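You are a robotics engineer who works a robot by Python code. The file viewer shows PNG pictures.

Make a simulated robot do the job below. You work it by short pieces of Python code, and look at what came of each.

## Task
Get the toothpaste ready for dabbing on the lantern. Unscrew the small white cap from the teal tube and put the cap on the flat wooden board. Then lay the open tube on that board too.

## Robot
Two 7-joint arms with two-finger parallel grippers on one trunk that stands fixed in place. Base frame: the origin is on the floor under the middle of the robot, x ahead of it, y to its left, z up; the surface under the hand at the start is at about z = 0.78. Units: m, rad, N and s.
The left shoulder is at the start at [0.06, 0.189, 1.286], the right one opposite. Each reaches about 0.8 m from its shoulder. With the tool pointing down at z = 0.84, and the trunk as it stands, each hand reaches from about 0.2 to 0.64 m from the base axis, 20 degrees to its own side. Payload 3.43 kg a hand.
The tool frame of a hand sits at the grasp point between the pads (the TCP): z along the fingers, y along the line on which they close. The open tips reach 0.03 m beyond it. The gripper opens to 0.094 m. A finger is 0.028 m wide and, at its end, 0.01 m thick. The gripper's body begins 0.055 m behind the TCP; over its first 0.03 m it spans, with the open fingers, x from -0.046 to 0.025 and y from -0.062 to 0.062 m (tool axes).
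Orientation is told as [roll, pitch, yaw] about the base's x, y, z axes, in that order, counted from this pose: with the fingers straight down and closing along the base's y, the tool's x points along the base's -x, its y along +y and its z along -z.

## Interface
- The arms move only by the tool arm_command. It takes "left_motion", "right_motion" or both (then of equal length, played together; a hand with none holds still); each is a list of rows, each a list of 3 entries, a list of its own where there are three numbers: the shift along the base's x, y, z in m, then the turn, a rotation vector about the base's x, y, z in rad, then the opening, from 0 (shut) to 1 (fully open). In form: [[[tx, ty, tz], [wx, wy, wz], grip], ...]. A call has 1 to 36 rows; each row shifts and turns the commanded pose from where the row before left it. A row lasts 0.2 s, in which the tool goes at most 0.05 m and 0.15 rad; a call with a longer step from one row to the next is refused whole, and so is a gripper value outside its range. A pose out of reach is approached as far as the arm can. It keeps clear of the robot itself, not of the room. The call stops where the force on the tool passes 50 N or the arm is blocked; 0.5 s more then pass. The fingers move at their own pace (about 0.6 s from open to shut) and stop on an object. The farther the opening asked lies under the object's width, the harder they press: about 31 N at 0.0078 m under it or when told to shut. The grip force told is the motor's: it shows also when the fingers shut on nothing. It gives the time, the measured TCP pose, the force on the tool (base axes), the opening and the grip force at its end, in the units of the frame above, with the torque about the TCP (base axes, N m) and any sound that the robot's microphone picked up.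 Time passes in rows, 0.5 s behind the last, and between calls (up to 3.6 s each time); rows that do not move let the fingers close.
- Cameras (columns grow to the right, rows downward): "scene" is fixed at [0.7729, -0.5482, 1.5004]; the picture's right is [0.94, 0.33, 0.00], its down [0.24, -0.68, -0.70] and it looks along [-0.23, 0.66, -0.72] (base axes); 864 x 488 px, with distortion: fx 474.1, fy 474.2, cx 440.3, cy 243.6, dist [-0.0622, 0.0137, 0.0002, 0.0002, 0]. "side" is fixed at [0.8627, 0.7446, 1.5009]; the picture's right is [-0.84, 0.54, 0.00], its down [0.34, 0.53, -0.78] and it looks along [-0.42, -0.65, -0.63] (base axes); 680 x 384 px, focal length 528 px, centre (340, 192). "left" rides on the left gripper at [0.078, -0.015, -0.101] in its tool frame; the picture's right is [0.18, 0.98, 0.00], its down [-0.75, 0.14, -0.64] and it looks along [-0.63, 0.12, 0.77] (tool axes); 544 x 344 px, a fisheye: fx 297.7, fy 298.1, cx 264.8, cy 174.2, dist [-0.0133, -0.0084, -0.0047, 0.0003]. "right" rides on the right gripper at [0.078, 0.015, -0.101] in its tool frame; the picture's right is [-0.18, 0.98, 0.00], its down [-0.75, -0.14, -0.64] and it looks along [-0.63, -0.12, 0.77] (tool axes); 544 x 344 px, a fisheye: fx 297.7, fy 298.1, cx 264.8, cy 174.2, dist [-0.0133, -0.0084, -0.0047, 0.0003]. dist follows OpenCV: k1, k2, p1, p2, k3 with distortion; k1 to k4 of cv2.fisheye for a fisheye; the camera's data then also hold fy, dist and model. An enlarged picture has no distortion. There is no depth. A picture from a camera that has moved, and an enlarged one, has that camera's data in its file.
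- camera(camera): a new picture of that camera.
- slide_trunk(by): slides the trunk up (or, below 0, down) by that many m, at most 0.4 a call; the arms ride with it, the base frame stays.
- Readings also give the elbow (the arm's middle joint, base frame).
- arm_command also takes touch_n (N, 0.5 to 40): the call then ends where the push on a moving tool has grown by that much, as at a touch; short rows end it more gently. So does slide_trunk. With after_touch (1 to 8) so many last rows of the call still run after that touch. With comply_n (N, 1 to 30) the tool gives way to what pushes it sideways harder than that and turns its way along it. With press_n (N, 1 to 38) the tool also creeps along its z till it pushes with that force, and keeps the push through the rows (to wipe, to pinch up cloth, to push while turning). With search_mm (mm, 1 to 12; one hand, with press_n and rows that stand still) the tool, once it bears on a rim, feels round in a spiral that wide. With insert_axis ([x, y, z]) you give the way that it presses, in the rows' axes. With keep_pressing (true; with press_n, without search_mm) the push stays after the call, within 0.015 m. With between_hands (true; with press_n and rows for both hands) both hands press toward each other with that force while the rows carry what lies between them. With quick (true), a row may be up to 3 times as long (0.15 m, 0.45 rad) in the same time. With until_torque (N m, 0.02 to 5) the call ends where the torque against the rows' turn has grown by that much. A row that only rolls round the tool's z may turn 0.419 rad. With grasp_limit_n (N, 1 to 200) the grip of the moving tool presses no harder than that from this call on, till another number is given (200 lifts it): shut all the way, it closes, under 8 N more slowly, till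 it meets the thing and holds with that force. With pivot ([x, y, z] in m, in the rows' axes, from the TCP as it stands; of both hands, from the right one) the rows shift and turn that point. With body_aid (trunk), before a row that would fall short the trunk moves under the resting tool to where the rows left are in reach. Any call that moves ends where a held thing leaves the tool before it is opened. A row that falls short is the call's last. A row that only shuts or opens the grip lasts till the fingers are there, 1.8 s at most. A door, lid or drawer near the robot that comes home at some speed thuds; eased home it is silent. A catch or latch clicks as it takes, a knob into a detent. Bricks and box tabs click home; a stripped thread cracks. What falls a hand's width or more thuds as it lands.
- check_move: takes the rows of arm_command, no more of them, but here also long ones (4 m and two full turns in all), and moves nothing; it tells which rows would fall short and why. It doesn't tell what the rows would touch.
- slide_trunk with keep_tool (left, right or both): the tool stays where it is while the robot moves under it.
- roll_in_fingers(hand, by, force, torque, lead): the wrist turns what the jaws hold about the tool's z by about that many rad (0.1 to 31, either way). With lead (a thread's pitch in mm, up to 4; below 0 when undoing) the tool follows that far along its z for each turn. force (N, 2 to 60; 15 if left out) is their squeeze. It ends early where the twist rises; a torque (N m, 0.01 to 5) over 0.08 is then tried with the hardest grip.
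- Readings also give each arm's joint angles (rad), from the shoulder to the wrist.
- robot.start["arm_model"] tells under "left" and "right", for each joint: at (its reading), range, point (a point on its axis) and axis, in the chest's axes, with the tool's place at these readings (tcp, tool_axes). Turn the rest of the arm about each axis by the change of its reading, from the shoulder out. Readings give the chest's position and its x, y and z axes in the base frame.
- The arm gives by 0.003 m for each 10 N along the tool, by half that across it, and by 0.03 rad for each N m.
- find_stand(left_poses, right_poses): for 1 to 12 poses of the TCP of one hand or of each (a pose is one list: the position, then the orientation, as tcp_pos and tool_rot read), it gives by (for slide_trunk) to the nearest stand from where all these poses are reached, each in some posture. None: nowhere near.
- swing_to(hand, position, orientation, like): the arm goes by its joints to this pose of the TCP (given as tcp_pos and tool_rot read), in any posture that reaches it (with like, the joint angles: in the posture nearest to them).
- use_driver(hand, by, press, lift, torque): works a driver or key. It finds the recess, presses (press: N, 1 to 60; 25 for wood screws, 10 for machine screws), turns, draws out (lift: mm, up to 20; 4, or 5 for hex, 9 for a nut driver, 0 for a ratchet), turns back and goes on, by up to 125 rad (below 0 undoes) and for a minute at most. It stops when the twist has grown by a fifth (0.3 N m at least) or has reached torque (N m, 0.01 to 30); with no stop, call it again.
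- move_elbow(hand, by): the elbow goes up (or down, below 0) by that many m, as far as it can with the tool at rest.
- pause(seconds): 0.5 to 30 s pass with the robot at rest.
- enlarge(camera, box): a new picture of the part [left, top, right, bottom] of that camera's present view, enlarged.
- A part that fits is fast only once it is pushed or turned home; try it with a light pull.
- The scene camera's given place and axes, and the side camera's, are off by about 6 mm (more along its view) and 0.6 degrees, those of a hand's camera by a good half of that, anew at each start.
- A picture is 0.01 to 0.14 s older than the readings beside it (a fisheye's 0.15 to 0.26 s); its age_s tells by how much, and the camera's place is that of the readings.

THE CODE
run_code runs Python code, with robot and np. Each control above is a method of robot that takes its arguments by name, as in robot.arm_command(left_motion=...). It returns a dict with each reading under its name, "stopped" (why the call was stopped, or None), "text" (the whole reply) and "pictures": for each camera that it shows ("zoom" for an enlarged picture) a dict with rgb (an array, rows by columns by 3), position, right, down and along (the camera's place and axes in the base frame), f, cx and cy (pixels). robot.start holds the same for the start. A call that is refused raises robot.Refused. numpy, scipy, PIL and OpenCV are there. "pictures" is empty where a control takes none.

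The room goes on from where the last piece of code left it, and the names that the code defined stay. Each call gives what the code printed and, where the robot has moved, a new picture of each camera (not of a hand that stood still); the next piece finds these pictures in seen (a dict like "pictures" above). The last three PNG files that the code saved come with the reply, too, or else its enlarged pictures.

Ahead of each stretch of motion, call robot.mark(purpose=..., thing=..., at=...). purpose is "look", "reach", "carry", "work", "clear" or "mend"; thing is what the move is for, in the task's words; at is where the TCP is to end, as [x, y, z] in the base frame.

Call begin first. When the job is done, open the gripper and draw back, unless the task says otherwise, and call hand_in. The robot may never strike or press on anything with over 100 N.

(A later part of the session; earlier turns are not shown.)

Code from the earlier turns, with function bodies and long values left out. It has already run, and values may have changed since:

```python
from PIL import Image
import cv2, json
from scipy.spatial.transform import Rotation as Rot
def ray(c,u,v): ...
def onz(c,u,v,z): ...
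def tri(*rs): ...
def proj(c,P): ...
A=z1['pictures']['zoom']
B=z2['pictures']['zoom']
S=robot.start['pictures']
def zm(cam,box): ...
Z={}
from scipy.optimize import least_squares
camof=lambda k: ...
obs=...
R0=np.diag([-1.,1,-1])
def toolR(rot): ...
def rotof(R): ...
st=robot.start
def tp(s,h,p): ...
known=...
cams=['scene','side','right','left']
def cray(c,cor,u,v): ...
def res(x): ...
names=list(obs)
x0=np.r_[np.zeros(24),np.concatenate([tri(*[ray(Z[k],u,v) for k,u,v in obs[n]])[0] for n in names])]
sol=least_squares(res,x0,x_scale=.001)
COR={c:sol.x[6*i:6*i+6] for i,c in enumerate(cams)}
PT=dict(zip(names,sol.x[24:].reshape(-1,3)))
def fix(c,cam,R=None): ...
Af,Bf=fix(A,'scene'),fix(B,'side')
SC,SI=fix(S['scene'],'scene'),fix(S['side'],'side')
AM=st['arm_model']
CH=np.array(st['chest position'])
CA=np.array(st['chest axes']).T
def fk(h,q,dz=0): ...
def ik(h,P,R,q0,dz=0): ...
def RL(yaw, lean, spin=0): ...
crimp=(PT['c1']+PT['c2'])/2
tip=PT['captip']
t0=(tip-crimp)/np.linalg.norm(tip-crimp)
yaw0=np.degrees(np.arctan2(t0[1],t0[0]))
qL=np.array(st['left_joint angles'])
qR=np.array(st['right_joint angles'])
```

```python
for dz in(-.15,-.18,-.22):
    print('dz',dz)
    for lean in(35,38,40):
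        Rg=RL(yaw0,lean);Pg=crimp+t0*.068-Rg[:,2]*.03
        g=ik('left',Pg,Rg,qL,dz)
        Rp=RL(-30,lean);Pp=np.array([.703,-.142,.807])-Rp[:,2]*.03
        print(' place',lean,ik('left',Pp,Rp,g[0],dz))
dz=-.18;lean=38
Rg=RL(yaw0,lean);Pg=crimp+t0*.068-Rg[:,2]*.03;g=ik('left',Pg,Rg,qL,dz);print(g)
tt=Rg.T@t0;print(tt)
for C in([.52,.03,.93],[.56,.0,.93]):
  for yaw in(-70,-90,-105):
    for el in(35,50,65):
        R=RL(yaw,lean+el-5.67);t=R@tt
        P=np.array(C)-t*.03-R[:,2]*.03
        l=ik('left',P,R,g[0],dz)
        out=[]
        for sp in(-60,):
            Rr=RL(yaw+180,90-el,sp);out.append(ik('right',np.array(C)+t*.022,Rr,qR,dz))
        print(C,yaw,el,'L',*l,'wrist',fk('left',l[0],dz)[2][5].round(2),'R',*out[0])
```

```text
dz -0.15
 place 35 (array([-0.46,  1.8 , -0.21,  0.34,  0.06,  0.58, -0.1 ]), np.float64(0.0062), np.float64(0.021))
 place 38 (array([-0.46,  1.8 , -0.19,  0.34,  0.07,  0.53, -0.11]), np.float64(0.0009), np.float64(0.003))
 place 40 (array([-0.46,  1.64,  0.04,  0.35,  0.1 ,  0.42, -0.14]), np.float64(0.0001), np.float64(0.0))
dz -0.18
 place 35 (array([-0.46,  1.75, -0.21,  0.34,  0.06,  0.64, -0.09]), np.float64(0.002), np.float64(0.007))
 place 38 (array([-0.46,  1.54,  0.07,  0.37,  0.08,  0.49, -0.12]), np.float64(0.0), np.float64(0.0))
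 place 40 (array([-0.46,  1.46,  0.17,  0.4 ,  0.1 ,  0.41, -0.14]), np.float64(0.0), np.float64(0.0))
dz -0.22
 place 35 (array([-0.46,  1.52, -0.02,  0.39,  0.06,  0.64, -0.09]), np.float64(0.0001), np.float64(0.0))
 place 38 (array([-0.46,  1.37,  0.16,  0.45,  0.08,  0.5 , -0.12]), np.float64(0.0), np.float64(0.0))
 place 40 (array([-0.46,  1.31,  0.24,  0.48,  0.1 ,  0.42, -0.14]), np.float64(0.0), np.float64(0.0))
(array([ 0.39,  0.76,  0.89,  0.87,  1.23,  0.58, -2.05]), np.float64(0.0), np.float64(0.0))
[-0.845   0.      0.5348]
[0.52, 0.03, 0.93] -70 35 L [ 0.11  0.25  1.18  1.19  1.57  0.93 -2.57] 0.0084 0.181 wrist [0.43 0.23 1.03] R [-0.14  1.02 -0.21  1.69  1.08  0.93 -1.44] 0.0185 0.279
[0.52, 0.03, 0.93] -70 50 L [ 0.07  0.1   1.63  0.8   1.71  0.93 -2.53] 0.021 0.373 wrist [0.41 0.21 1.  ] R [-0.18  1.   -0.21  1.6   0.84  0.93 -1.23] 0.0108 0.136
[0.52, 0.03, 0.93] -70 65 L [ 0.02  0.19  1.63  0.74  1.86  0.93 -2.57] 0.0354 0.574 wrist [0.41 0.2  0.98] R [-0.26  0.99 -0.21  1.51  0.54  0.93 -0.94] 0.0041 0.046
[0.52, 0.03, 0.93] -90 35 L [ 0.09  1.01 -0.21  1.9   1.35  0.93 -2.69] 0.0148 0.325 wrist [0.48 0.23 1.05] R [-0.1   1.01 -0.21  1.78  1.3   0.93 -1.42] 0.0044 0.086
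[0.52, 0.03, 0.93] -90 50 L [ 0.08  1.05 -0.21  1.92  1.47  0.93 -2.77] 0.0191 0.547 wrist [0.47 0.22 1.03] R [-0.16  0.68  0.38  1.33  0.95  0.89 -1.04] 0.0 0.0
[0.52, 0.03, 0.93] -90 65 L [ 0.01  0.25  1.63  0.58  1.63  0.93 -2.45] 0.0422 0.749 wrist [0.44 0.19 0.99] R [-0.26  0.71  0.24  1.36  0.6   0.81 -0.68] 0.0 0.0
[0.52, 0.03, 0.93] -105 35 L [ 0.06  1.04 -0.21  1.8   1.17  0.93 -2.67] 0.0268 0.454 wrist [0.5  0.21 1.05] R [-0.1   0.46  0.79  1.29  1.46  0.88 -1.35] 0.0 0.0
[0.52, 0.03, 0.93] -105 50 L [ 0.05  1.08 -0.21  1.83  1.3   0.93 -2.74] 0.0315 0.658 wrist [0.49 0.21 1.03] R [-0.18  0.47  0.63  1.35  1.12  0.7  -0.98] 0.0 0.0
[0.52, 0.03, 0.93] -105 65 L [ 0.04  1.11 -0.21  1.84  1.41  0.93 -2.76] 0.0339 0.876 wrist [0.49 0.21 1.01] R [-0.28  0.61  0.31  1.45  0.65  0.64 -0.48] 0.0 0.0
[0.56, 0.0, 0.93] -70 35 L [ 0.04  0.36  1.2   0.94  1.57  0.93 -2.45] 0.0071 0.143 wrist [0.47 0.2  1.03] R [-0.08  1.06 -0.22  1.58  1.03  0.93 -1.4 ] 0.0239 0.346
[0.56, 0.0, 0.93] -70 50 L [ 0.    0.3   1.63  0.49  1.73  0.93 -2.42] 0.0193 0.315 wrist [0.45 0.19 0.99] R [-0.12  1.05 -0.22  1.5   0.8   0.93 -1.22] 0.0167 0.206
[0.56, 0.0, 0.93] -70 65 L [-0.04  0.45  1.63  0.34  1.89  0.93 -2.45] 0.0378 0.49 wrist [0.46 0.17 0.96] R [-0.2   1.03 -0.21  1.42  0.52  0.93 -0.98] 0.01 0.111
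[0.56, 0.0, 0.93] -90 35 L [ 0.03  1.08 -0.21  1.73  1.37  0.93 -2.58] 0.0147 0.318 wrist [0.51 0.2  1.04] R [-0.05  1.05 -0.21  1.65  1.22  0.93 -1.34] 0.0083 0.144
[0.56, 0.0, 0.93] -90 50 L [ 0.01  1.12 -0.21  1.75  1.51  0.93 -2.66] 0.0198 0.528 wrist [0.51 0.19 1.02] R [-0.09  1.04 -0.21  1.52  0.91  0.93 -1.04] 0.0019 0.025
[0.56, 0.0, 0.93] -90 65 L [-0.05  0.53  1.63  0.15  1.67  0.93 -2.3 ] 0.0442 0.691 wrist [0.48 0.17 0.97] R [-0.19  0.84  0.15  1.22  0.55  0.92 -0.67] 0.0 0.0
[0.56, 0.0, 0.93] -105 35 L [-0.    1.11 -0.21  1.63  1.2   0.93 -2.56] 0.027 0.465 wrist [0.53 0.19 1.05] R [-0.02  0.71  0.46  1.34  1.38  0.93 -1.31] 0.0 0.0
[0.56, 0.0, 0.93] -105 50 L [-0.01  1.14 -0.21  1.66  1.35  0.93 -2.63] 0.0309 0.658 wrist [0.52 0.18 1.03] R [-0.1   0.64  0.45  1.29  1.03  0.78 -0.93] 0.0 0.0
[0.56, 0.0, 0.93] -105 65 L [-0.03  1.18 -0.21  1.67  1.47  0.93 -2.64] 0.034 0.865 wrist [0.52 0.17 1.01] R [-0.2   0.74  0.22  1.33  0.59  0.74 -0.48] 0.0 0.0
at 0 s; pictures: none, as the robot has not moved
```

```python
dz=-.18;lean=38
Rg=RL(yaw0,lean);Pg=crimp+t0*.068-Rg[:,2]*.03;tt=Rg.T@t0
gp=ik('left',Pg,Rg,qL,dz)[0];gn=ik('left',Pg,Rg,np.r_[gp[:4],gp[4]-np.pi,-gp[5],gp[6]+np.pi],dz)[0];print(gp,gn)
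def workopt(g):
    rl=np.array(AM['left']['range']);lo=np.r_[rl[:,0],rl[:,0]]+.15;hi=np.r_[rl[:,1],rl[:,1]]-.15
    def parts(x):
        p,R,pl=fk('left',x[:7],dz);t=R@tt;C=p+R[:,2]*.03+t*.03
        pr,Rr,prr=fk('right',x[7:],dz);return C,t,R,pr,Rr,pl,prr
    def f(x):
        C,t,R,pr,Rr,pl,prr=parts(x)
        return np.r_[(pr-C-t*.022)*200,(Rr[:,2]+t)*50,(x[:7]-g)*[2,1,1,1,.5,.5,.5],(x[7:]-qR)*[2,1,1,1,.5,.5,.5],min(0,C[2]-.92)*50,min(0,t[2]-.2)*20]
    s=least_squares(f,np.clip(np.r_[g,qR+[0,0,0,0,.8,0,0]],lo+.01,hi-.01),bounds=(lo,hi))
    C,t,R,pr,Rr,pl,prr=parts(s.x);print(s.cost,s.fun[:6].round(2),'\n',s.x.round(2),'\nC',C,'t',t,'\nLz',R[:,2],'Ly',R[:,1],'wr',pl[5],prr[5])
workopt(gp);workopt(gn)
for C in([.52,.03,.95],[.55,-.02,.95]):
  for yaw in(-90,-100):
    for el in(35,45,55):
        R=RL(yaw,lean+el-5.67);t=R@tt
        P=np.array(C)-t*.03-R[:,2]*.03
        l=ik('left',P,R,gn,dz)
        Rr=RL(yaw+180,90-el,-90);r=ik('right',np.array(C)+t*.022,Rr,qR,dz)
        print(C,yaw,el,'L',*l,'wrist',fk('left',l[0],dz)[2][5].round(2),'R',*r)
for y in(-35,-45,-55):
    Rp=RL(y,lean);Pp=np.array([.685,-.155,.807])-Rp[:,2]*.03
    print(y,ik('left',Pp,Rp,np.array([-.46,1.4,.2,.4,-2.5,-.5,2.5]),dz))
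```

```text
[ 0.39  0.76  0.89  0.87  1.23  0.58 -2.05] [ 0.39  0.76  0.89  0.87 -1.91 -0.58  1.09]
56.005508406637105 [-0.16  3.96 -1.69 -0.33 -4.54 -4.74] 
 [-1.16  0.86  1.51  0.18  2.26  0.81 -2.85  1.49  1.16 -0.2   2.14  0.52
  0.81  0.19] 
C [ 0.1597 -0.4047  0.812 ] t [-0.3124 -0.7196  0.6201] 
Lz [-0.2022 -0.9272 -0.3154] Ly [ 0.949  -0.265   0.1706] wr [ 0.2167 -0.1652  0.8675] [ 0.0893 -0.5296  0.9637]
0.4000239545781063 [ 0.   -0.01 -0.    0.   -0.01 -0.  ] 
 [ 0.25  0.82  0.92  0.84 -1.76 -1.57  0.47 -0.21  0.68  0.22  1.53  0.98
  0.81  0.04] 
C [0.5066 0.0436 0.9438] t [-0.0242 -0.6193  0.7848] 
Lz [ 0.0799 -0.9919 -0.0988] Ly [0.9936 0.0714 0.087 ] wr [0.4885 0.2953 0.9435] [ 0.501  -0.097   1.1219]
[0.52, 0.03, 0.95] -90 35 L [ 0.18  0.68  0.86  0.87 -1.97 -1.39  0.73] 0.0 0.0 wrist [0.52 0.27 1.02] R [-0.1   0.95 -0.21  1.8   1.28  0.93 -0.86] 0.0051 0.094
[0.52, 0.03, 0.95] -90 45 L [ 0.2   0.8   0.86  0.79 -1.86 -1.52  0.67] 0.0 0.0 wrist [0.52 0.28 0.98] R [-0.13  0.9  -0.13  1.66  1.06  0.93 -0.64] 0.0001 0.001
[0.52, 0.03, 0.95] -90 55 L [ 0.2   0.95  0.84  0.7  -1.76 -1.66  0.64] 0.0 0.0 wrist [0.52 0.28 0.94] R [-0.19  0.68  0.25  1.4   0.83  0.87 -0.38] 0.0 0.0
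[0.52, 0.03, 0.95] -100 35 L [ 0.16  0.87  0.69  0.73 -2.08 -1.54  0.79] 0.0 0.0 wrist [0.56 0.27 1.02] R [-0.09  0.74  0.2   1.65  1.41  0.93 -0.87] 0.0 0.001
[0.52, 0.03, 0.95] -100 45 L [ 0.17  1.01  0.66  0.65 -1.97 -1.66  0.76] 0.0 0.0 wrist [0.56 0.27 0.98] R [-0.14  0.55  0.45  1.44  1.17  0.82 -0.59] 0.0 0.0
[0.52, 0.03, 0.95] -100 55 L [ 0.18  1.17  0.61  0.57 -1.86 -1.78  0.75] 0.0 0.0 wrist [0.56 0.28 0.94] R [-0.21  0.58  0.33  1.47  0.92  0.74 -0.31] 0.0 0.0
[0.55, -0.02, 0.95] -90 35 L [ 0.07  0.78  0.79  0.77 -1.91 -1.35  0.83] 0.0 0.0 wrist [0.55 0.22 1.02] R [-0.01  0.98 -0.21  1.73  1.2   0.93 -0.83] 0.0097 0.163
[0.55, -0.02, 0.95] -90 45 L [ 0.09  0.9   0.78  0.69 -1.79 -1.47  0.77] 0.0 0.0 wrist [0.55 0.23 0.98] R [-0.04  0.97 -0.21  1.65  1.01  0.93 -0.65] 0.0052 0.072
[0.55, -0.02, 0.95] -90 55 L [ 0.09  1.05  0.75  0.61 -1.67 -1.6   0.73] 0.0 0.0 wrist [0.55 0.23 0.94] R [-0.08  0.95 -0.21  1.56  0.79  0.93 -0.43] 0.0013 0.016
[0.55, -0.02, 0.95] -100 35 L [ 0.06  1.01  0.58  0.62 -2.02 -1.51  0.91] 0.0 0.0 wrist [0.59 0.22 1.02] R [ 0.01  0.97 -0.21  1.78  1.32  0.93 -0.84] 0.0032 0.061
[0.55, -0.02, 0.95] -100 45 L [ 0.07  1.15  0.53  0.55 -1.9  -1.62  0.87] 0.0 0.0 wrist [0.59 0.23 0.98] R [-0.02  0.67  0.34  1.38  1.07  0.91 -0.57] 0.0 0.0
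[0.55, -0.02, 0.95] -100 55 L [ 0.07  1.32  0.46  0.47 -1.77 -1.73  0.87] 0.0 0.0 wrist [0.59 0.23 0.94] R [-0.09  0.68  0.26  1.39  0.84  0.84 -0.33] 0.0 0.0
-35 (array([-0.47,  1.55, -0.21,  0.81, -2.83, -0.34,  2.74]), np.float64(0.0012), np.float64(0.016))
-45 (array([-0.43,  1.49,  0.13,  0.39, -2.71, -0.54,  2.48]), np.float64(0.0), np.float64(0.0))
-55 (array([-0.39,  1.76, -0.21,  0.34, -2.63, -0.73,  2.28]), np.float64(0.0017), np.float64(0.007))
at 0 s; pictures: none, as the robot has not moved
```

```python
def show(r,hs=('left','right')):
    print('t',r.get('time'),'stopped',r['stopped'])
    for h in hs:
        if h+'_tcp_pos' in r: print(h,*[f"{k}={r[h+'_'+k]}" for k in('tcp_pos','tool_rot','force','ft_torque','finger_gap','grip_force','joint angles')])
lean=38;Rg=RL(yaw0,lean)
tipc=crimp+t0*.071;tipc[2]=.7825+.014*np.sin(np.radians(lean))
Pg=tipc-Rg[:,2]*.03;print(tipc,Pg)
pre=Pg-Rg[:,2]*.02+[0,0,.025]
q=ik('left',pre+[0,0,.2],Rg,gn,0);print(q)
for a in np.linspace(0,1,6):
    p,R,_=fk('left',qL*(1-a)+q[0]*a);print(p,R[:,2])
robot.mark(purpose='reach',thing='teal tube',at=Pg.tolist())
r=robot.swing_to(hand='left',position=(pre+[0,0,.2]).tolist(),orientation=rotof(Rg).tolist(),like=q[0].tolist());show(r)
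if r['stopped'] is None and r['left_joint angles'][5]<0:
    r=robot.slide_trunk(by=-.2);print(r['text'])
```

```text
[0.5979 0.2749 0.7911] [0.5828 0.2854 0.8148]
(array([ 0.41,  0.57,  0.87,  1.02, -2.  , -0.61,  1.18]), np.float64(0.0), np.float64(0.0))
[0.2955 0.4574 0.9994] [ 0.0003 -0.0006 -1.    ]
[0.3672 0.4929 1.0066] [ 0.1636  0.2082 -0.9643]
[0.4539 0.4885 1.0253] [ 0.4041  0.2499 -0.8799]
[0.529  0.4416 1.0455] [ 0.5965  0.1122 -0.7947]
[0.5713 0.3681 1.0577] [ 0.6418 -0.1288 -0.756 ]
[0.5742 0.2947 1.057 ] [ 0.5115 -0.3457 -0.7867]
t 3.0 stopped None
left tcp_pos=[0.573, 0.2938, 1.055] tool_rot=[0.0, -0.665, -0.611] force=[0.4, -0.1, 0.1] ft_torque=[0.01, 0.0, 0.0] finger_gap=0.0941 grip_force=0.0 joint angles=[0.408, 0.956, 0.005, 1.667, -1.765, -0.565, 0.892]
right tcp_pos=[0.5068, -0.1673, 1.0502] tool_rot=[-0.001, 0.003, 0.001] force=[-0.3, 0.0, 0.4] ft_torque=[0.0, -0.03, 0.01] finger_gap=0.0941 grip_force=0.1 joint angles=[-0.047, 0.744, 0.26, 1.522, -0.002, 0.616, 0.049]
time: 6.0
left_tcp_pos: [0.573, 0.293, 0.8557]
left_tool_rot: [0.0, -0.665, -0.611]
left_force: [-0.4, 0.0, -0.4]
left_ft_torque: [-0.03, -0.03, -0.02]
left_finger_gap: 0.0941
left_grip_force: 0.0
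left_joint angles: [0.408, 0.951, 0.012, 1.66, -1.773, -0.567, 0.901]
left_elbow: [0.3158, 0.3009, 1.2369]
right_tcp_pos: [0.5068, -0.1675, 0.8501]
right_tool_rot: [-0.001, 0.003, 0.001]
right_force: [0.1, -0.3, -0.4]
right_ft_torque: [-0.01, 0.0, 0.02]
right_finger_gap: 0.0941
right_grip_force: 0.0
right_joint angles: [-0.047, 0.742, 0.257, 1.524, -0.002, 0.62, 0.049]
right_elbow: [0.3193, -0.1762, 1.2582]
trunk travel left (down, up): [-0.655, 0.335]
chest position: [0.0025, 0.0006, 1.082]
chest axes: [[1.0, 0.0, -0.0023], [0.0, 1.0, -0.0006], [0.0023, 0.0006, 1.0]]
at 6 s; pictures: scene, right, left, side
```

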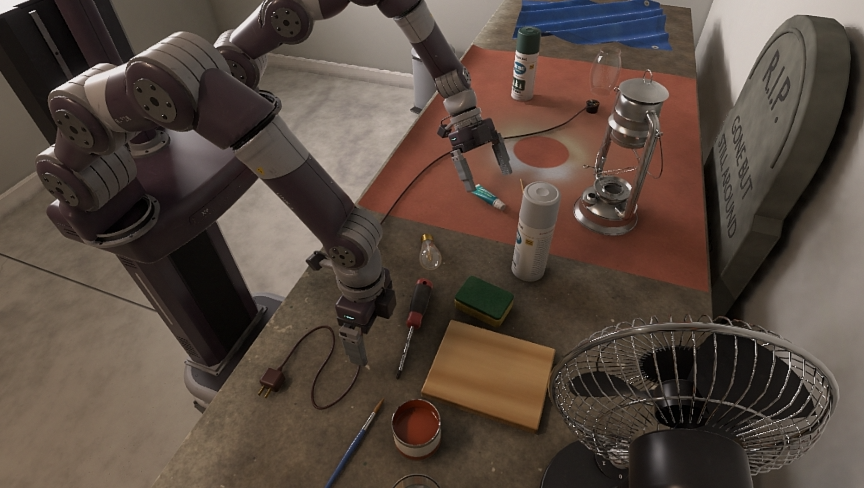

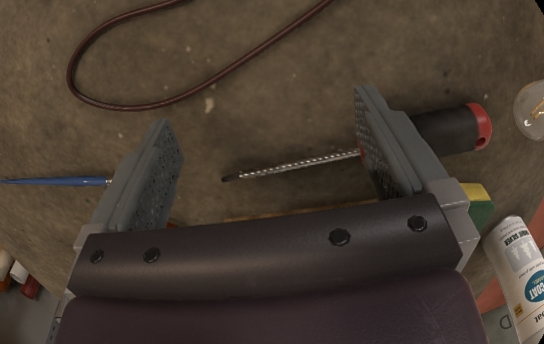

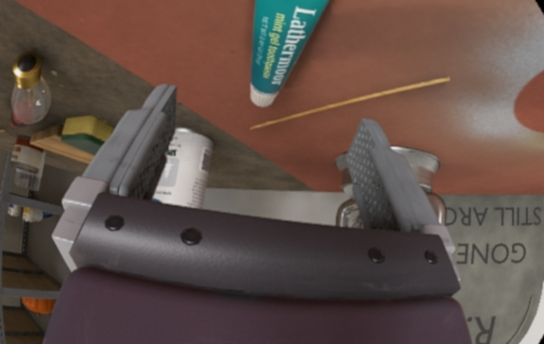

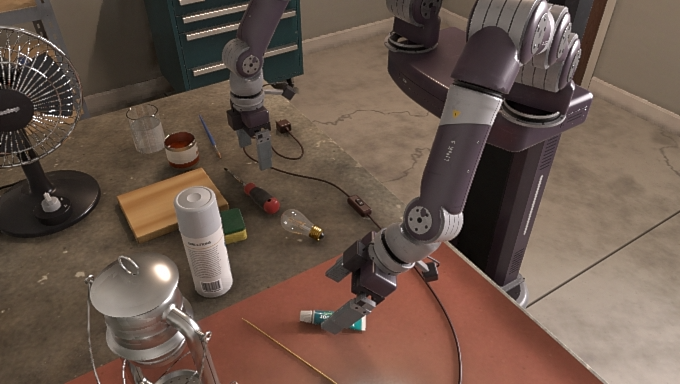

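```python
cur=r
def circ(c,t,rad,n=40):
    a=np.cross(t,[0.3,0.2,1]);a/=np.linalg.norm(a);b=np.cross(t,a);th=np.linspace(0,2*np.pi,n)
    return c+rad*(np.outer(np.cos(th),a)+np.outer(np.sin(th),b))
def tubelines(cr,t):
    return [circ(cr+t*.086,t,.011),circ(cr+t*.090,t,.0101),circ(cr+t*.1083,t,.0078),np.array([cr+t*s for s in np.linspace(0,.108,10)])]
def fingerlines(s,h):
    g=s[h+'_finger_gap']/2
    return [np.array([tp(s,h,[x,sg*g,z]) for x,z in[(-.014,0),(-.014,.03),(.014,.03),(.014,0)]]) for sg in(-1,1)]
def over(cam,box,lines,fn,s=None):
    s=s or cur
    c=fix(zm(cam,box),cam,toolR(s[cam+'_tool_rot']) if cam in('left','right') else None)
    im=c['rgb'].copy()
    for L in lines: cv2.polylines(im,[np.round(proj(c,L)*16).astype(np.int32)],False,(255,255,0),1,cv2.LINE_AA,4)
    Image.fromarray(im).save(fn);return c
L=tubelines(crimp,t0)+fingerlines(cur,'left')
c1=over('left',[140,0,400,180],L,'a.png');c2=over('scene',[435,140,535,220],L,'b.png');c3=over('side',[280,255,400,345],L,'c.png')
```

```text
at 6 s; pictures: a.png, b.png, c.png
```

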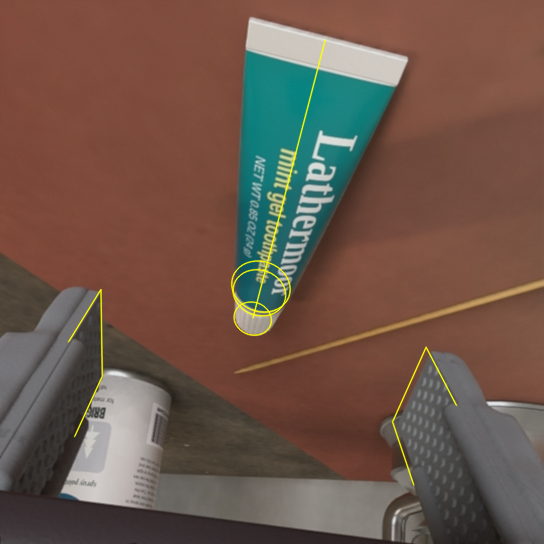

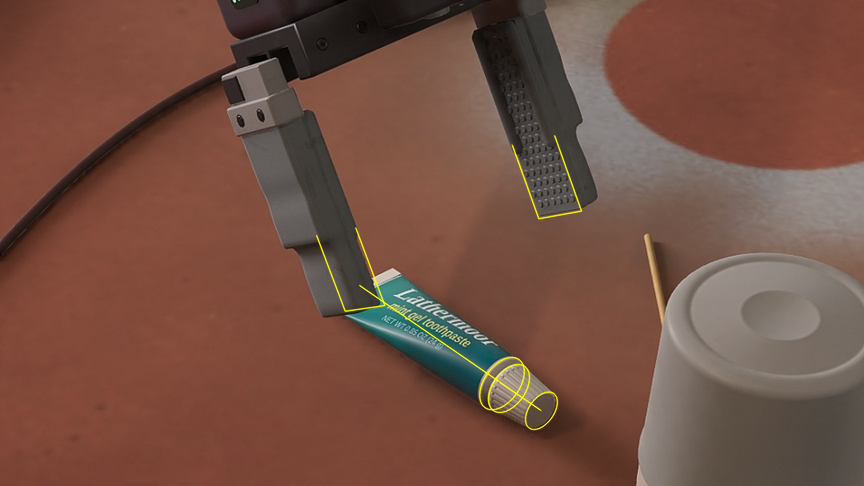

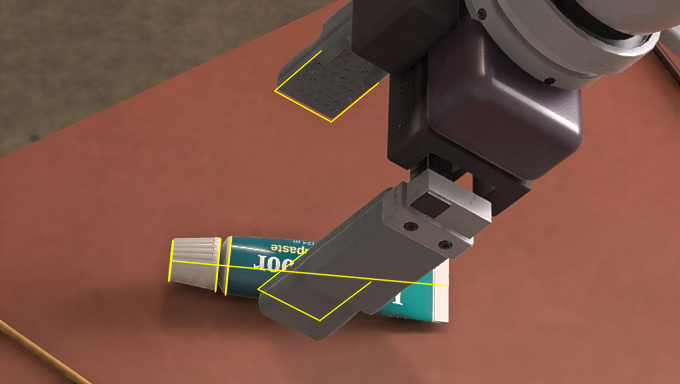

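```python
def pose(s,h): return np.array(s[h+'_tcp_pos']),toolR(s[h+'_tool_rot'])
def ease(n,k=.7):
    u=np.linspace(0,1,n+1);return (1-k)*u+k*(3*u**2-2*u**3)
def rows(p0,Ra,p1,Rb,n,g,ctrl=None,k=.7,g0=None,rs=None):
    from scipy.special import comb
    u=ease(n,k);cp=[p0]+([] if ctrl is None else list(ctrl))+[p1];m=len(cp)-1
    P=sum(np.outer(comb(m,i)*u**i*(1-u)**(m-i),c) for i,c in enumerate(cp))
    w=Rot.from_matrix(Rb@Ra.T).as_rotvec();ur=u if rs is None else rs(u)
    out=[[(P[i+1]-P[i]).tolist(),(w*(ur[i+1]-ur[i])).tolist(),float(g)] for i in range(n)]
    return out
def mx(rw): return max(np.linalg.norm(a[0]) for a in rw),max(np.linalg.norm(a[1]) for a in rw)
p,R=pose(cur,'left');Pg2=Pg+[.0002,.0003,-.0005]
robot.mark(purpose='reach',thing='teal tube',at=Pg2.tolist())
r=robot.arm_command(left_motion=rows(p,R,Pg2,Rg,7,.5),touch_n=5,grasp_limit_n=12);show(r,['left']);cur=r
if r['stopped'] is None and np.linalg.norm(pose(r,'left')[0]-Pg2)<.002:
    r=robot.arm_command(left_motion=[[[0,0,0],[0,0,0],0]]*2,grasp_limit_n=12);print(r['text']);cur=r
L=tubelines(crimp,t0)+fingerlines(cur,'left')
c1=over('left',[160,20,400,220],L,'a.png');c2=over('scene',[445,155,535,225],L,'b.png');c3=over('side',[270,275,390,360],L,'c.png')
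```

```text
t 8.4 stopped None
left tcp_pos=[0.5825, 0.2862, 0.8145] tool_rot=[0.002, -0.659, -0.607] force=[0.5, 0.7, 0.6] ft_torque=[-0.01, 0.03, -0.02] finger_gap=0.0499 grip_force=0.0 joint angles=[0.382, 1.054, 0.042, 1.573, -1.682, -0.543, 0.824]
time: 10.1
left_tcp_pos: [0.5827, 0.2862, 0.8147]
left_tool_rot: [-0.002, -0.661, -0.609]
left_force: [-0.6, 0.5, 0.8]
left_mean force: [-0.15, 0.0, 0.16]
left_ft_torque: [0.02, 0.01, 0.01]
left_finger_gap: 0.0264
left_grip_force: 10.2
left_joint angles: [0.384, 1.056, 0.04, 1.571, -1.688, -0.545, 0.829]
left_elbow: [0.3324, 0.2992, 1.204]
right_tcp_pos: [0.5067, -0.1675, 0.8496]
right_tool_rot: [-0.001, 0.003, 0.001]
right_force: [-0.1, -0.1, 0.8]
right_mean force: [0.17, -0.18, 0.05]
right_ft_torque: [0.0, 0.01, -0.01]
right_finger_gap: 0.0941
right_grip_force: 0.0
right_joint angles: [-0.047, 0.742, 0.257, 1.524, -0.002, 0.618, 0.049]
right_elbow: [0.3174, -0.1771, 1.2558]
left joints allow a turn about the tool's z of: [4.538, -2.094]
trunk travel left (down, up): [-0.655, 0.335]
chest position: [0.0026, 0.0005, 1.082]
chest axes: [[1.0, 0.0, -0.0024], [0.0, 1.0, -0.0006], [0.0024, 0.0006, 1.0]]
at 10 s; pictures: scene, left, side, a.png, b.png, c.png
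```

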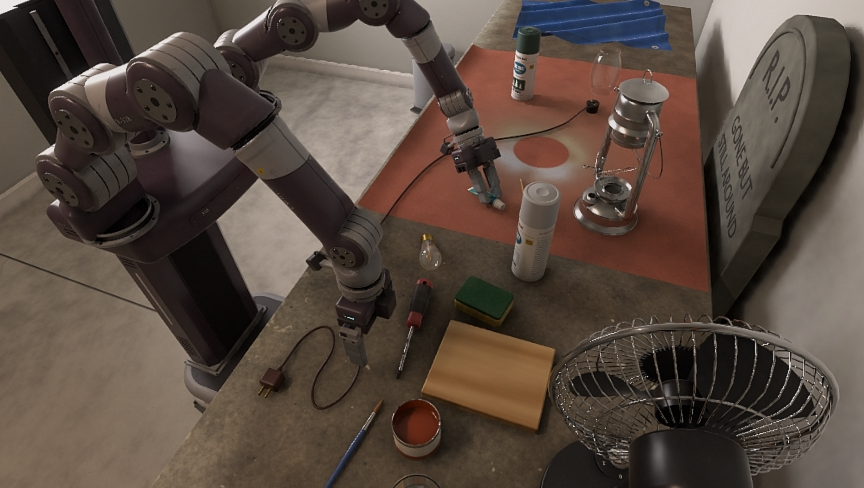

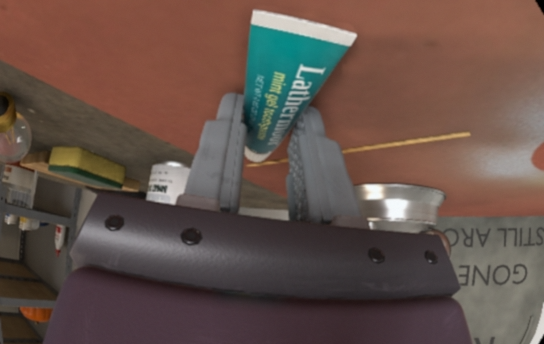

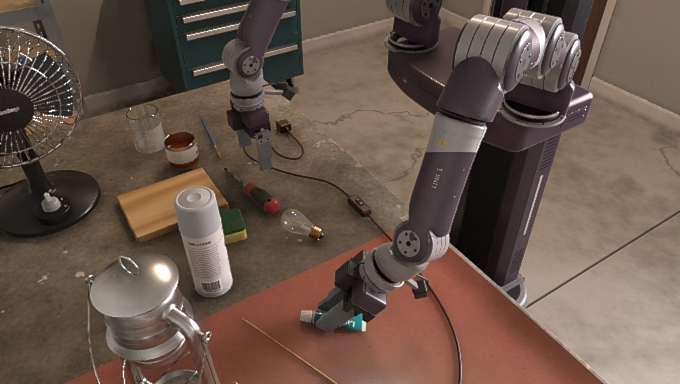

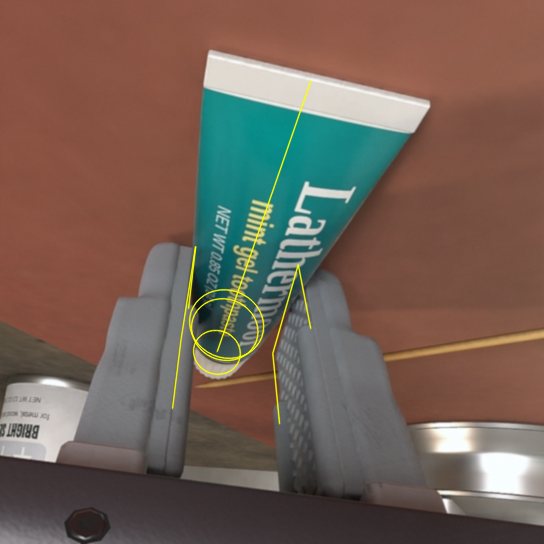

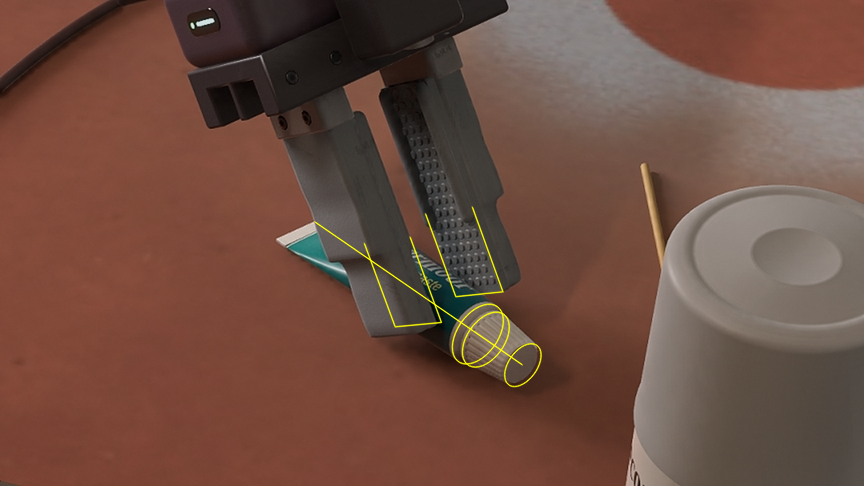

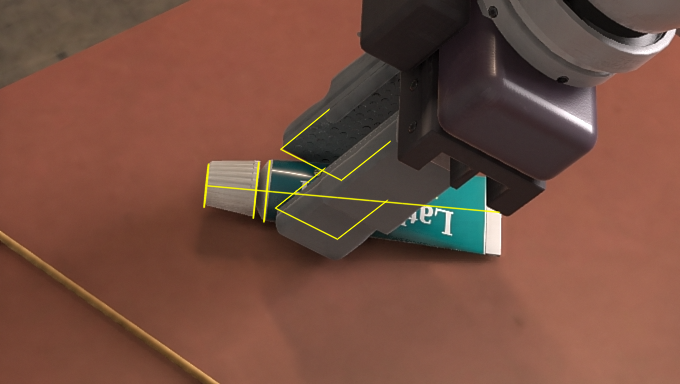

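```python
pG,RG=pose(cur,'left');crT=RG.T@(crimp-pG);tT=RG.T@t0;print(crT,tT)
leftref=c1
dz=-.204
def workpose(C,yaw,el):
    R=RL(yaw,lean+el-5.67);t=R@tT;P=np.array(C)-R@(crT+tT*.099)
    Rr=RL(yaw+180,90-el,-90);Pr=np.array(C)+t*(.03-.007)
    return P,R,t,Pr,Rr
for C in([.51,.03,.96],[.50,.0,.96],[.50,.0,.98]):
  for yaw in(-90,-97):
    for el in(50,55):
        P,R,t,Pr,Rr=workpose(C,yaw,el)
        print(C,yaw,el,*ik('left',P,R,np.array(cur['left_joint angles']),dz),*ik('right',Pr+t*.04,Rr,qR,dz))
C=np.array([.50,.0,.96]);P,R,t,Pr,Rr=workpose(C,-96,52)
pr,Rr0=pose(cur,'right')
lm=rows(pG,RG,P,R,16,0,ctrl=[pG+[-.02,0,.17]],rs=lambda u:u**1.2)
rm=rows(pr,Rr0,Pr+t*.04,Rr,16,.42,ctrl=[pr+[0,0,.16]])
print(mx(lm),mx(rm));print(robot.check_move(left_motion=lm,right_motion=rm)['text'])
```

```text
[ 0.0604 -0.0006 -0.0065] [-0.8462  0.0016  0.5329]
[0.51, 0.03, 0.96] -90 50 [ 0.21  1.1   0.03  1.52 -1.82 -1.55  0.49] 0.0 0.0 [-0.11  0.74 -0.21  1.77  0.89  0.93 -0.46] 0.0033 0.04
[0.51, 0.03, 0.96] -90 55 [ 0.21  1.15  0.04  1.48 -1.78 -1.62  0.46] 0.0 0.0 [-0.15  0.73 -0.21  1.73  0.77  0.93 -0.33] 0.002 0.023
[0.51, 0.03, 0.96] -97 50 [ 0.19  1.18 -0.02  1.37 -1.9  -1.63  0.57] 0.0 0.0 [-0.11  0.47  0.27  1.55  0.92  0.9  -0.38] 0.0 0.0
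[0.51, 0.03, 0.96] -97 55 [ 0.19  1.24 -0.01  1.34 -1.86 -1.7   0.56] 0.0 0.0 [-0.15  0.48  0.22  1.55  0.8   0.88 -0.24] 0.0 0.0
[0.5, 0.0, 0.96] -90 50 [ 0.14  1.05  0.06  1.58 -1.76 -1.51  0.44] 0.0 0.0 [-0.05  0.7  -0.21  1.85  0.89  0.93 -0.53] 0.0043 0.053
[0.5, 0.0, 0.96] -90 55 [ 0.14  1.11  0.07  1.54 -1.72 -1.59  0.41] 0.0 0.0 [-0.09  0.69 -0.21  1.8   0.78  0.93 -0.41] 0.0026 0.03
[0.5, 0.0, 0.96] -97 50 [ 0.13  1.14  0.01  1.45 -1.86 -1.59  0.53] 0.0 0.0 [-0.04  0.43  0.28  1.61  0.91  0.93 -0.44] 0.0 0.0
[0.5, 0.0, 0.96] -97 55 [ 0.13  1.19  0.01  1.41 -1.81 -1.66  0.51] 0.0 0.0 [-0.09  0.44  0.24  1.6   0.8   0.9  -0.31] 0.0 0.0
[0.5, 0.0, 0.98] -90 50 [ 0.14  1.01  0.05  1.61 -1.76 -1.52  0.47] 0.0 0.0 [-0.06  0.66 -0.21  1.85  0.88  0.93 -0.49] 0.0064 0.076
[0.5, 0.0, 0.98] -90 55 [ 0.14  1.06  0.06  1.58 -1.72 -1.59  0.44] 0.0 0.0 [-0.09  0.65 -0.21  1.81  0.76  0.93 -0.37] 0.0049 0.056
[0.5, 0.0, 0.98] -97 50 [ 0.13  1.09 -0.    1.48 -1.86 -1.59  0.56] 0.0 0.0 [-0.05  0.63 -0.2   1.87  0.91  0.93 -0.43] 0.0006 0.008
[0.5, 0.0, 0.98] -97 55 [ 0.13  1.14  0.01  1.44 -1.81 -1.66  0.53] 0.0 0.0 [-0.09  0.47  0.1   1.66  0.78  0.93 -0.28] 0.0 0.0
(np.float64(0.02755792304058513), np.float64(0.11766981097188943)) (np.float64(0.018554598891593006), np.float64(0.056507373728572875))
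every row is in reach
at 10 s; pictures: scene, side
```

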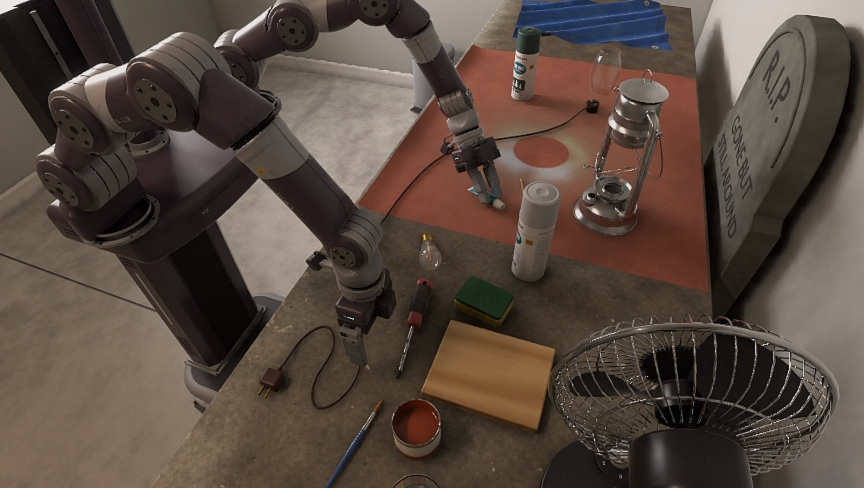

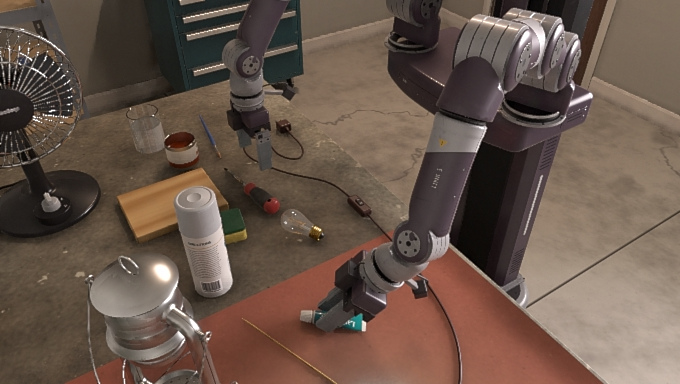

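```python
C=np.array([.50,.03,.955]);P,R,t,Pr,Rr=workpose(C,-103,51)
print(*ik('left',P,R,np.array(cur['left_joint angles']),dz),*ik('right',Pr+t*.04,Rr,qR,dz))
lm=rows(pG,RG,P,R,16,0,ctrl=[pG+[-.02,0,.17]],rs=lambda u:u**1.2)
rm=rows(pr,Rr0,Pr+t*.04,Rr,16,.42,ctrl=[pr+[0,0,.16]])
ck=robot.check_move(left_motion=lm,right_motion=rm)['text'];print(mx(lm),mx(rm),ck)
if 'every row is in reach' in ck:
    robot.mark(purpose='carry',thing='teal tube',at=P.tolist())
    r=robot.arm_command(left_motion=lm,right_motion=rm);print(r['text']);cur=r
    p,R=pose(cur,'left');L=tubelines(p+R@crT,R@tT)+fingerlines(cur,'left')+fingerlines(cur,'right')
    def box(c,P,w,h):
        u,v=proj(c,P)[0];return [int(u-w/2),int(v-h/2),int(u+w/2),int(v+h/2)]
    c1=over('right',[160,20,380,200],L,'a.png');c2=over('scene',box(SC,C-t*.02,130,90),L,'b.png');c3=over('side',box(SI,C-t*.02,130,90),L,'c.png')
```

```text
[ 0.17  1.26 -0.05  1.28 -1.96 -1.71  0.6 ] 0.0 0.0 [-0.14  0.37  0.34  1.64  0.98  0.79 -0.35] 0.0 0.0
(np.float64(0.024219196379738992), np.float64(0.12540961773011203)) (np.float64(0.018820308402154706), np.float64(0.06030906945056664)) every row is in reach
time: 14.3
left_tcp_pos: [0.5105, 0.0754, 0.9375]
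left_tool_rot: [-0.04, -1.457, -1.753]
left_force: [-0.4, 1.2, -0.9]
left_ft_torque: [0.0, -0.01, -0.01]
left_finger_gap: 0.0264
left_grip_force: 10.3
left_joint angles: [0.171, 1.23, -0.016, 1.286, -1.957, -1.707, 0.593]
left_elbow: [0.3672, 0.2396, 1.1569]
right_tcp_pos: [0.4892, -0.0098, 1.0048]
right_tool_rot: [0.681, 0.004, -0.233]
right_force: [-0.2, 0.5, 0.7]
right_ft_torque: [-0.01, -0.01, 0.01]
right_finger_gap: 0.0395
right_grip_force: 0.0
right_joint angles: [-0.133, 0.389, 0.279, 1.689, 0.988, 0.784, -0.363]
right_elbow: [0.2452, -0.1651, 1.3331]
left joints allow a turn about the tool's z of: [3.665, -2.269]
right joints allow a turn about the tool's z of: [3.316, -2.793]
trunk travel left (down, up): [-0.655, 0.335]
chest position: [0.0025, 0.0003, 1.082]
chest axes: [[1.0, 0.0, -0.0023], [0.0, 1.0, -0.0004], [0.0023, 0.0004, 1.0]]
at 14 s; pictures: scene, right, left, side, a.png, b.png, c.png
```

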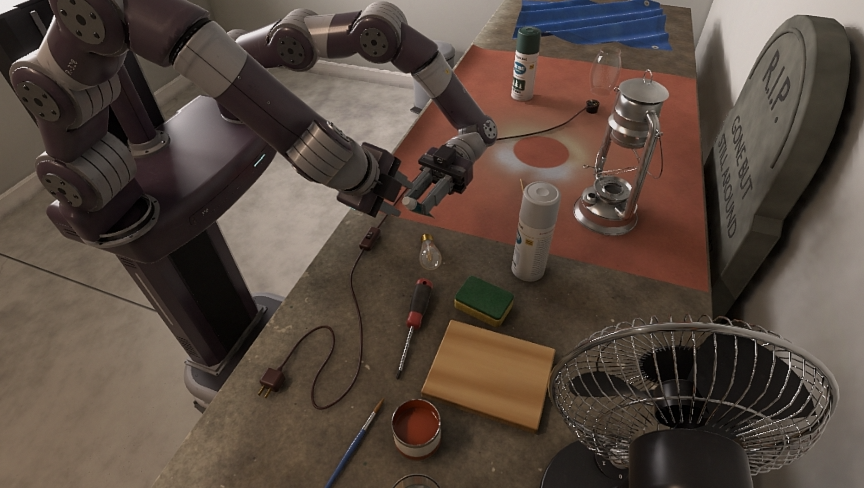

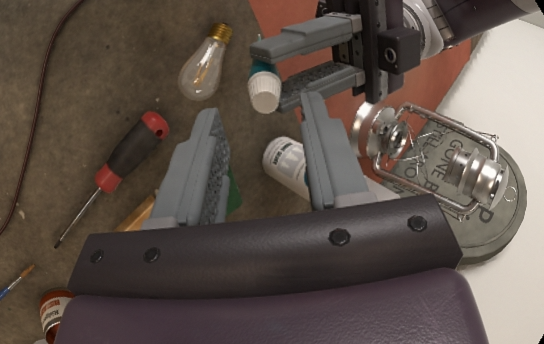

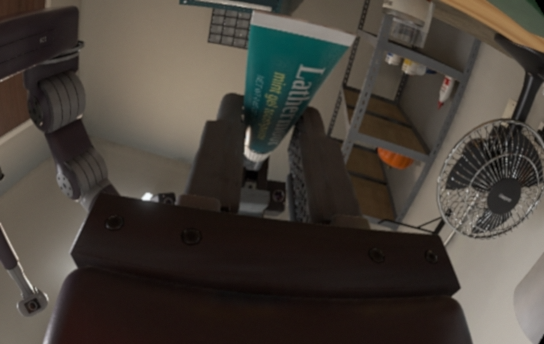

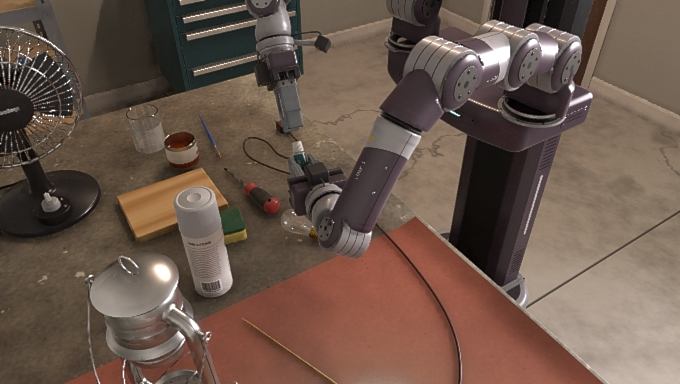

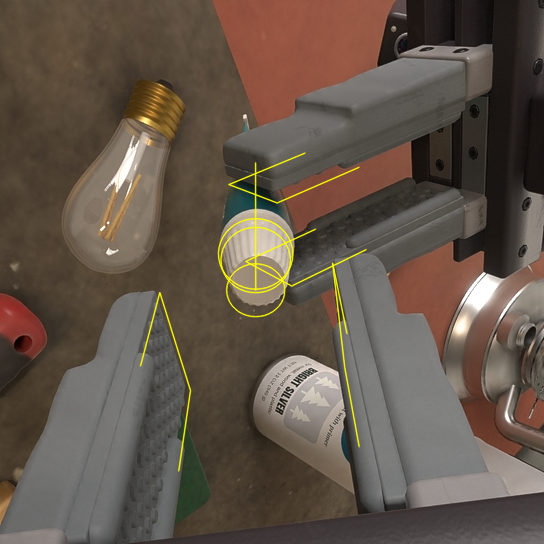

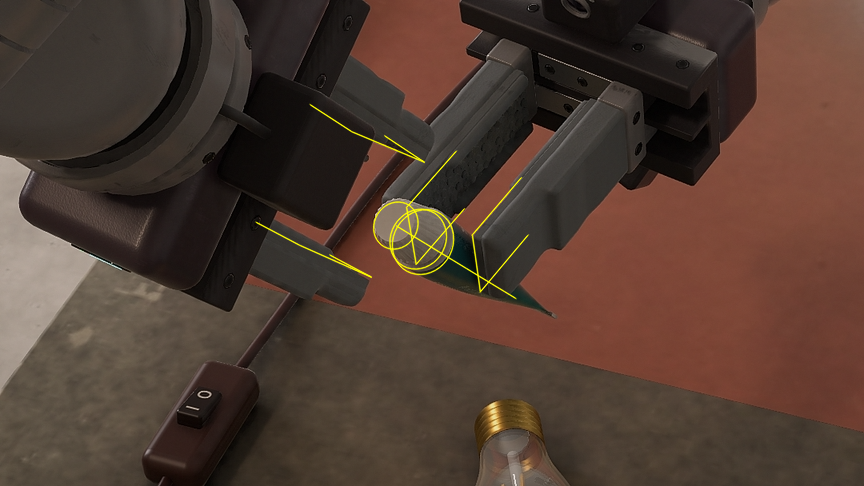

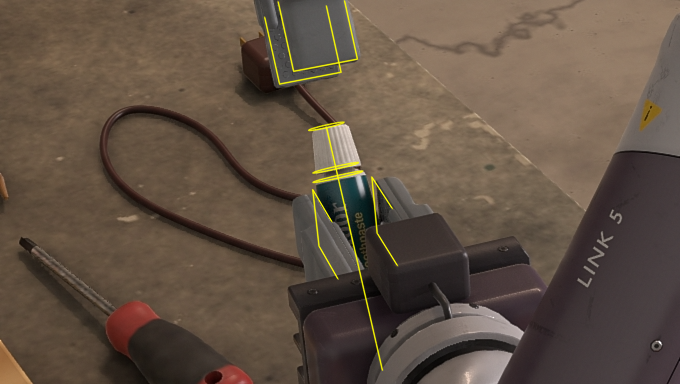

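```python
d1=zm('right',[205,55,325,160]);d2=zm('scene',box(SC,C+t*.005,72,48));d3=zm('side',box(SI,C+t*.015,90,60))
```

```text
at 14 s; pictures: 036_zoom.png, 037_zoom.png, 038_zoom.png
```

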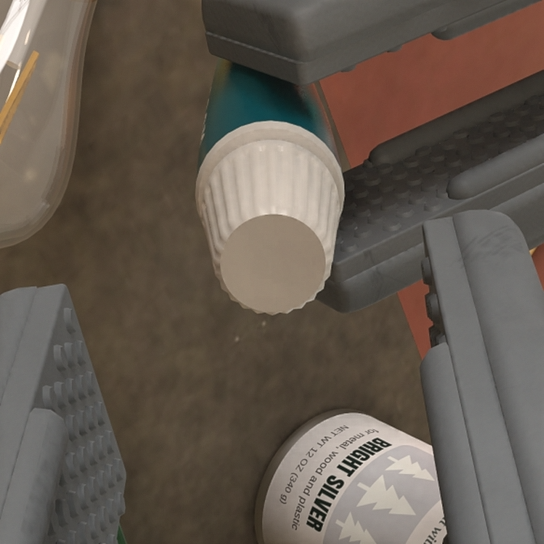

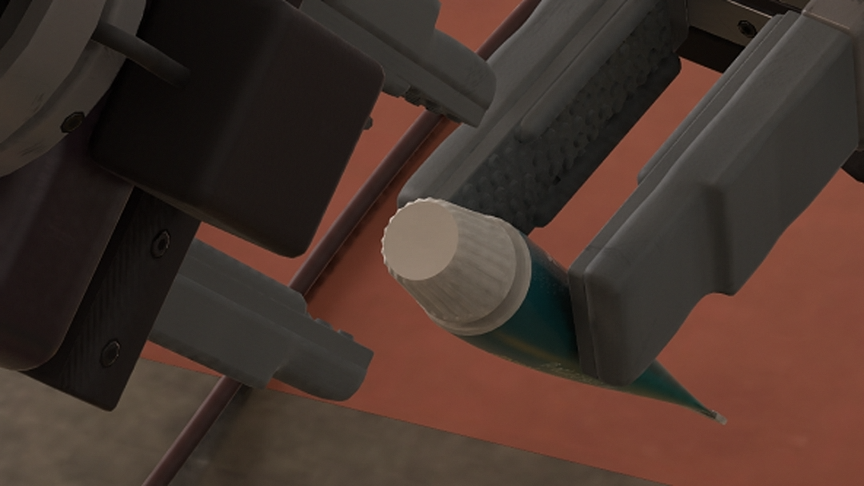

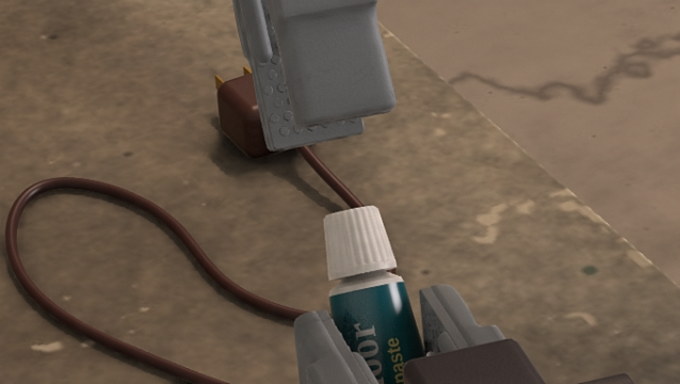

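```python
pr,Rr=pose(cur,'right');p,R=pose(cur,'left')
D1,D2,D3=fix(d1,'right',Rr),fix(d2,'scene'),fix(d3,'side')
ct,e=tri(ray(D1,273,263),ray(D2,421,239),ray(D3,351,211));print(ct,e,'tool',Rr.T@(ct-pr))
print('model',Rr.T@(p+R@(crT+tT*.1083)-pr),'axis',Rr.T@R@tT)
g=cur['right_finger_gap']/2
for nm,D in(('r',D1),('sc',D2),('si',D3)):
    print(nm,[(sx,sy,proj(D,tp(cur,'right',[sx*.0135,sy*g,.0295]))[0].round()) for sx in(1,-1) for sy in(-1,1)])
def ontool(D,u,v,z):
    o,d=ray(D,u,v);o=Rr.T@(o-pr);d=Rr.T@d;return o+d*(z-o[2])/d[2]
print(ontool(D1,65,285,.03),ontool(D1,423,222,.03),ontool(D1,127,470,.03))
print('cap',[ontool(D1,273,263,z) for z in(.052,.054,.056)])
```

```text
[0.4969 0.0246 0.9625] [0.0003448709638285502, 0.00012082445586639293, 0.0003239600140396207] tool [0.0003 0.0008 0.0551]
model [-0.0015 -0.0006  0.0537] axis [-0.0089  0.0053 -0.9999]
r [(1, -1, array([ 76., 293.])), (1, 1, array([421., 234.])), (-1, -1, array([135., 482.])), (-1, 1, array([444., 436.]))]
sc [(1, -1, array([243., 286.])), (1, 1, array([342.,  72.])), (-1, -1, array([373., 344.])), (-1, 1, array([473., 127.]))]
si [(1, -1, array([364., 125.])), (1, 1, array([389., 106.])), (-1, -1, array([276., 143.])), (-1, 1, array([297., 123.]))]
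[ 0.0145 -0.0208  0.03  ] [0.0147 0.0201 0.03  ] [-0.0118 -0.0204  0.03  ]
cap [array([0.0022, 0.001 , 0.052 ]), array([0.0013, 0.0008, 0.054 ]), array([0.0003, 0.0006, 0.056 ])]
at 14 s; pictures: none, as the robot has not moved
```

```python
Pc=pr+Rr@np.array([.0005,.0007,.0405])
robot.mark(purpose='reach',thing='small white cap',at=Pc.tolist())
r=robot.arm_command(right_motion=rows(pr,Rr,Pc,Rr,6,.34),touch_n=4);show(r);cur=r
d1=zm('right',[195,75,335,200]);d2=zm('scene',box(SC,C,72,48));d3=zm('side',box(SI,C,90,60))
```

```text
t 16.4 stopped None
left tcp_pos=[0.5106, 0.0755, 0.9374] tool_rot=[-0.042, -1.457, -1.752] force=[0.7, -0.7, 0.0] ft_torque=[-0.01, 0.02, -0.03] finger_gap=0.0264 grip_force=10.5 joint angles=[0.171, 1.23, -0.016, 1.286, -1.957, -1.707, 0.593]
right tcp_pos=[0.4963, 0.0163, 0.9731] tool_rot=[0.682, -0.003, -0.23] force=[-0.3, -0.3, 0.8] ft_torque=[0.04, 0.01, -0.02] finger_gap=0.0314 grip_force=0.2 joint angles=[-0.194, 0.459, 0.316, 1.644, 1.07, 0.714, -0.415]
at 16 s; pictures: scene, right, side, 040_zoom.png, 041_zoom.png, 042_zoom.png
```

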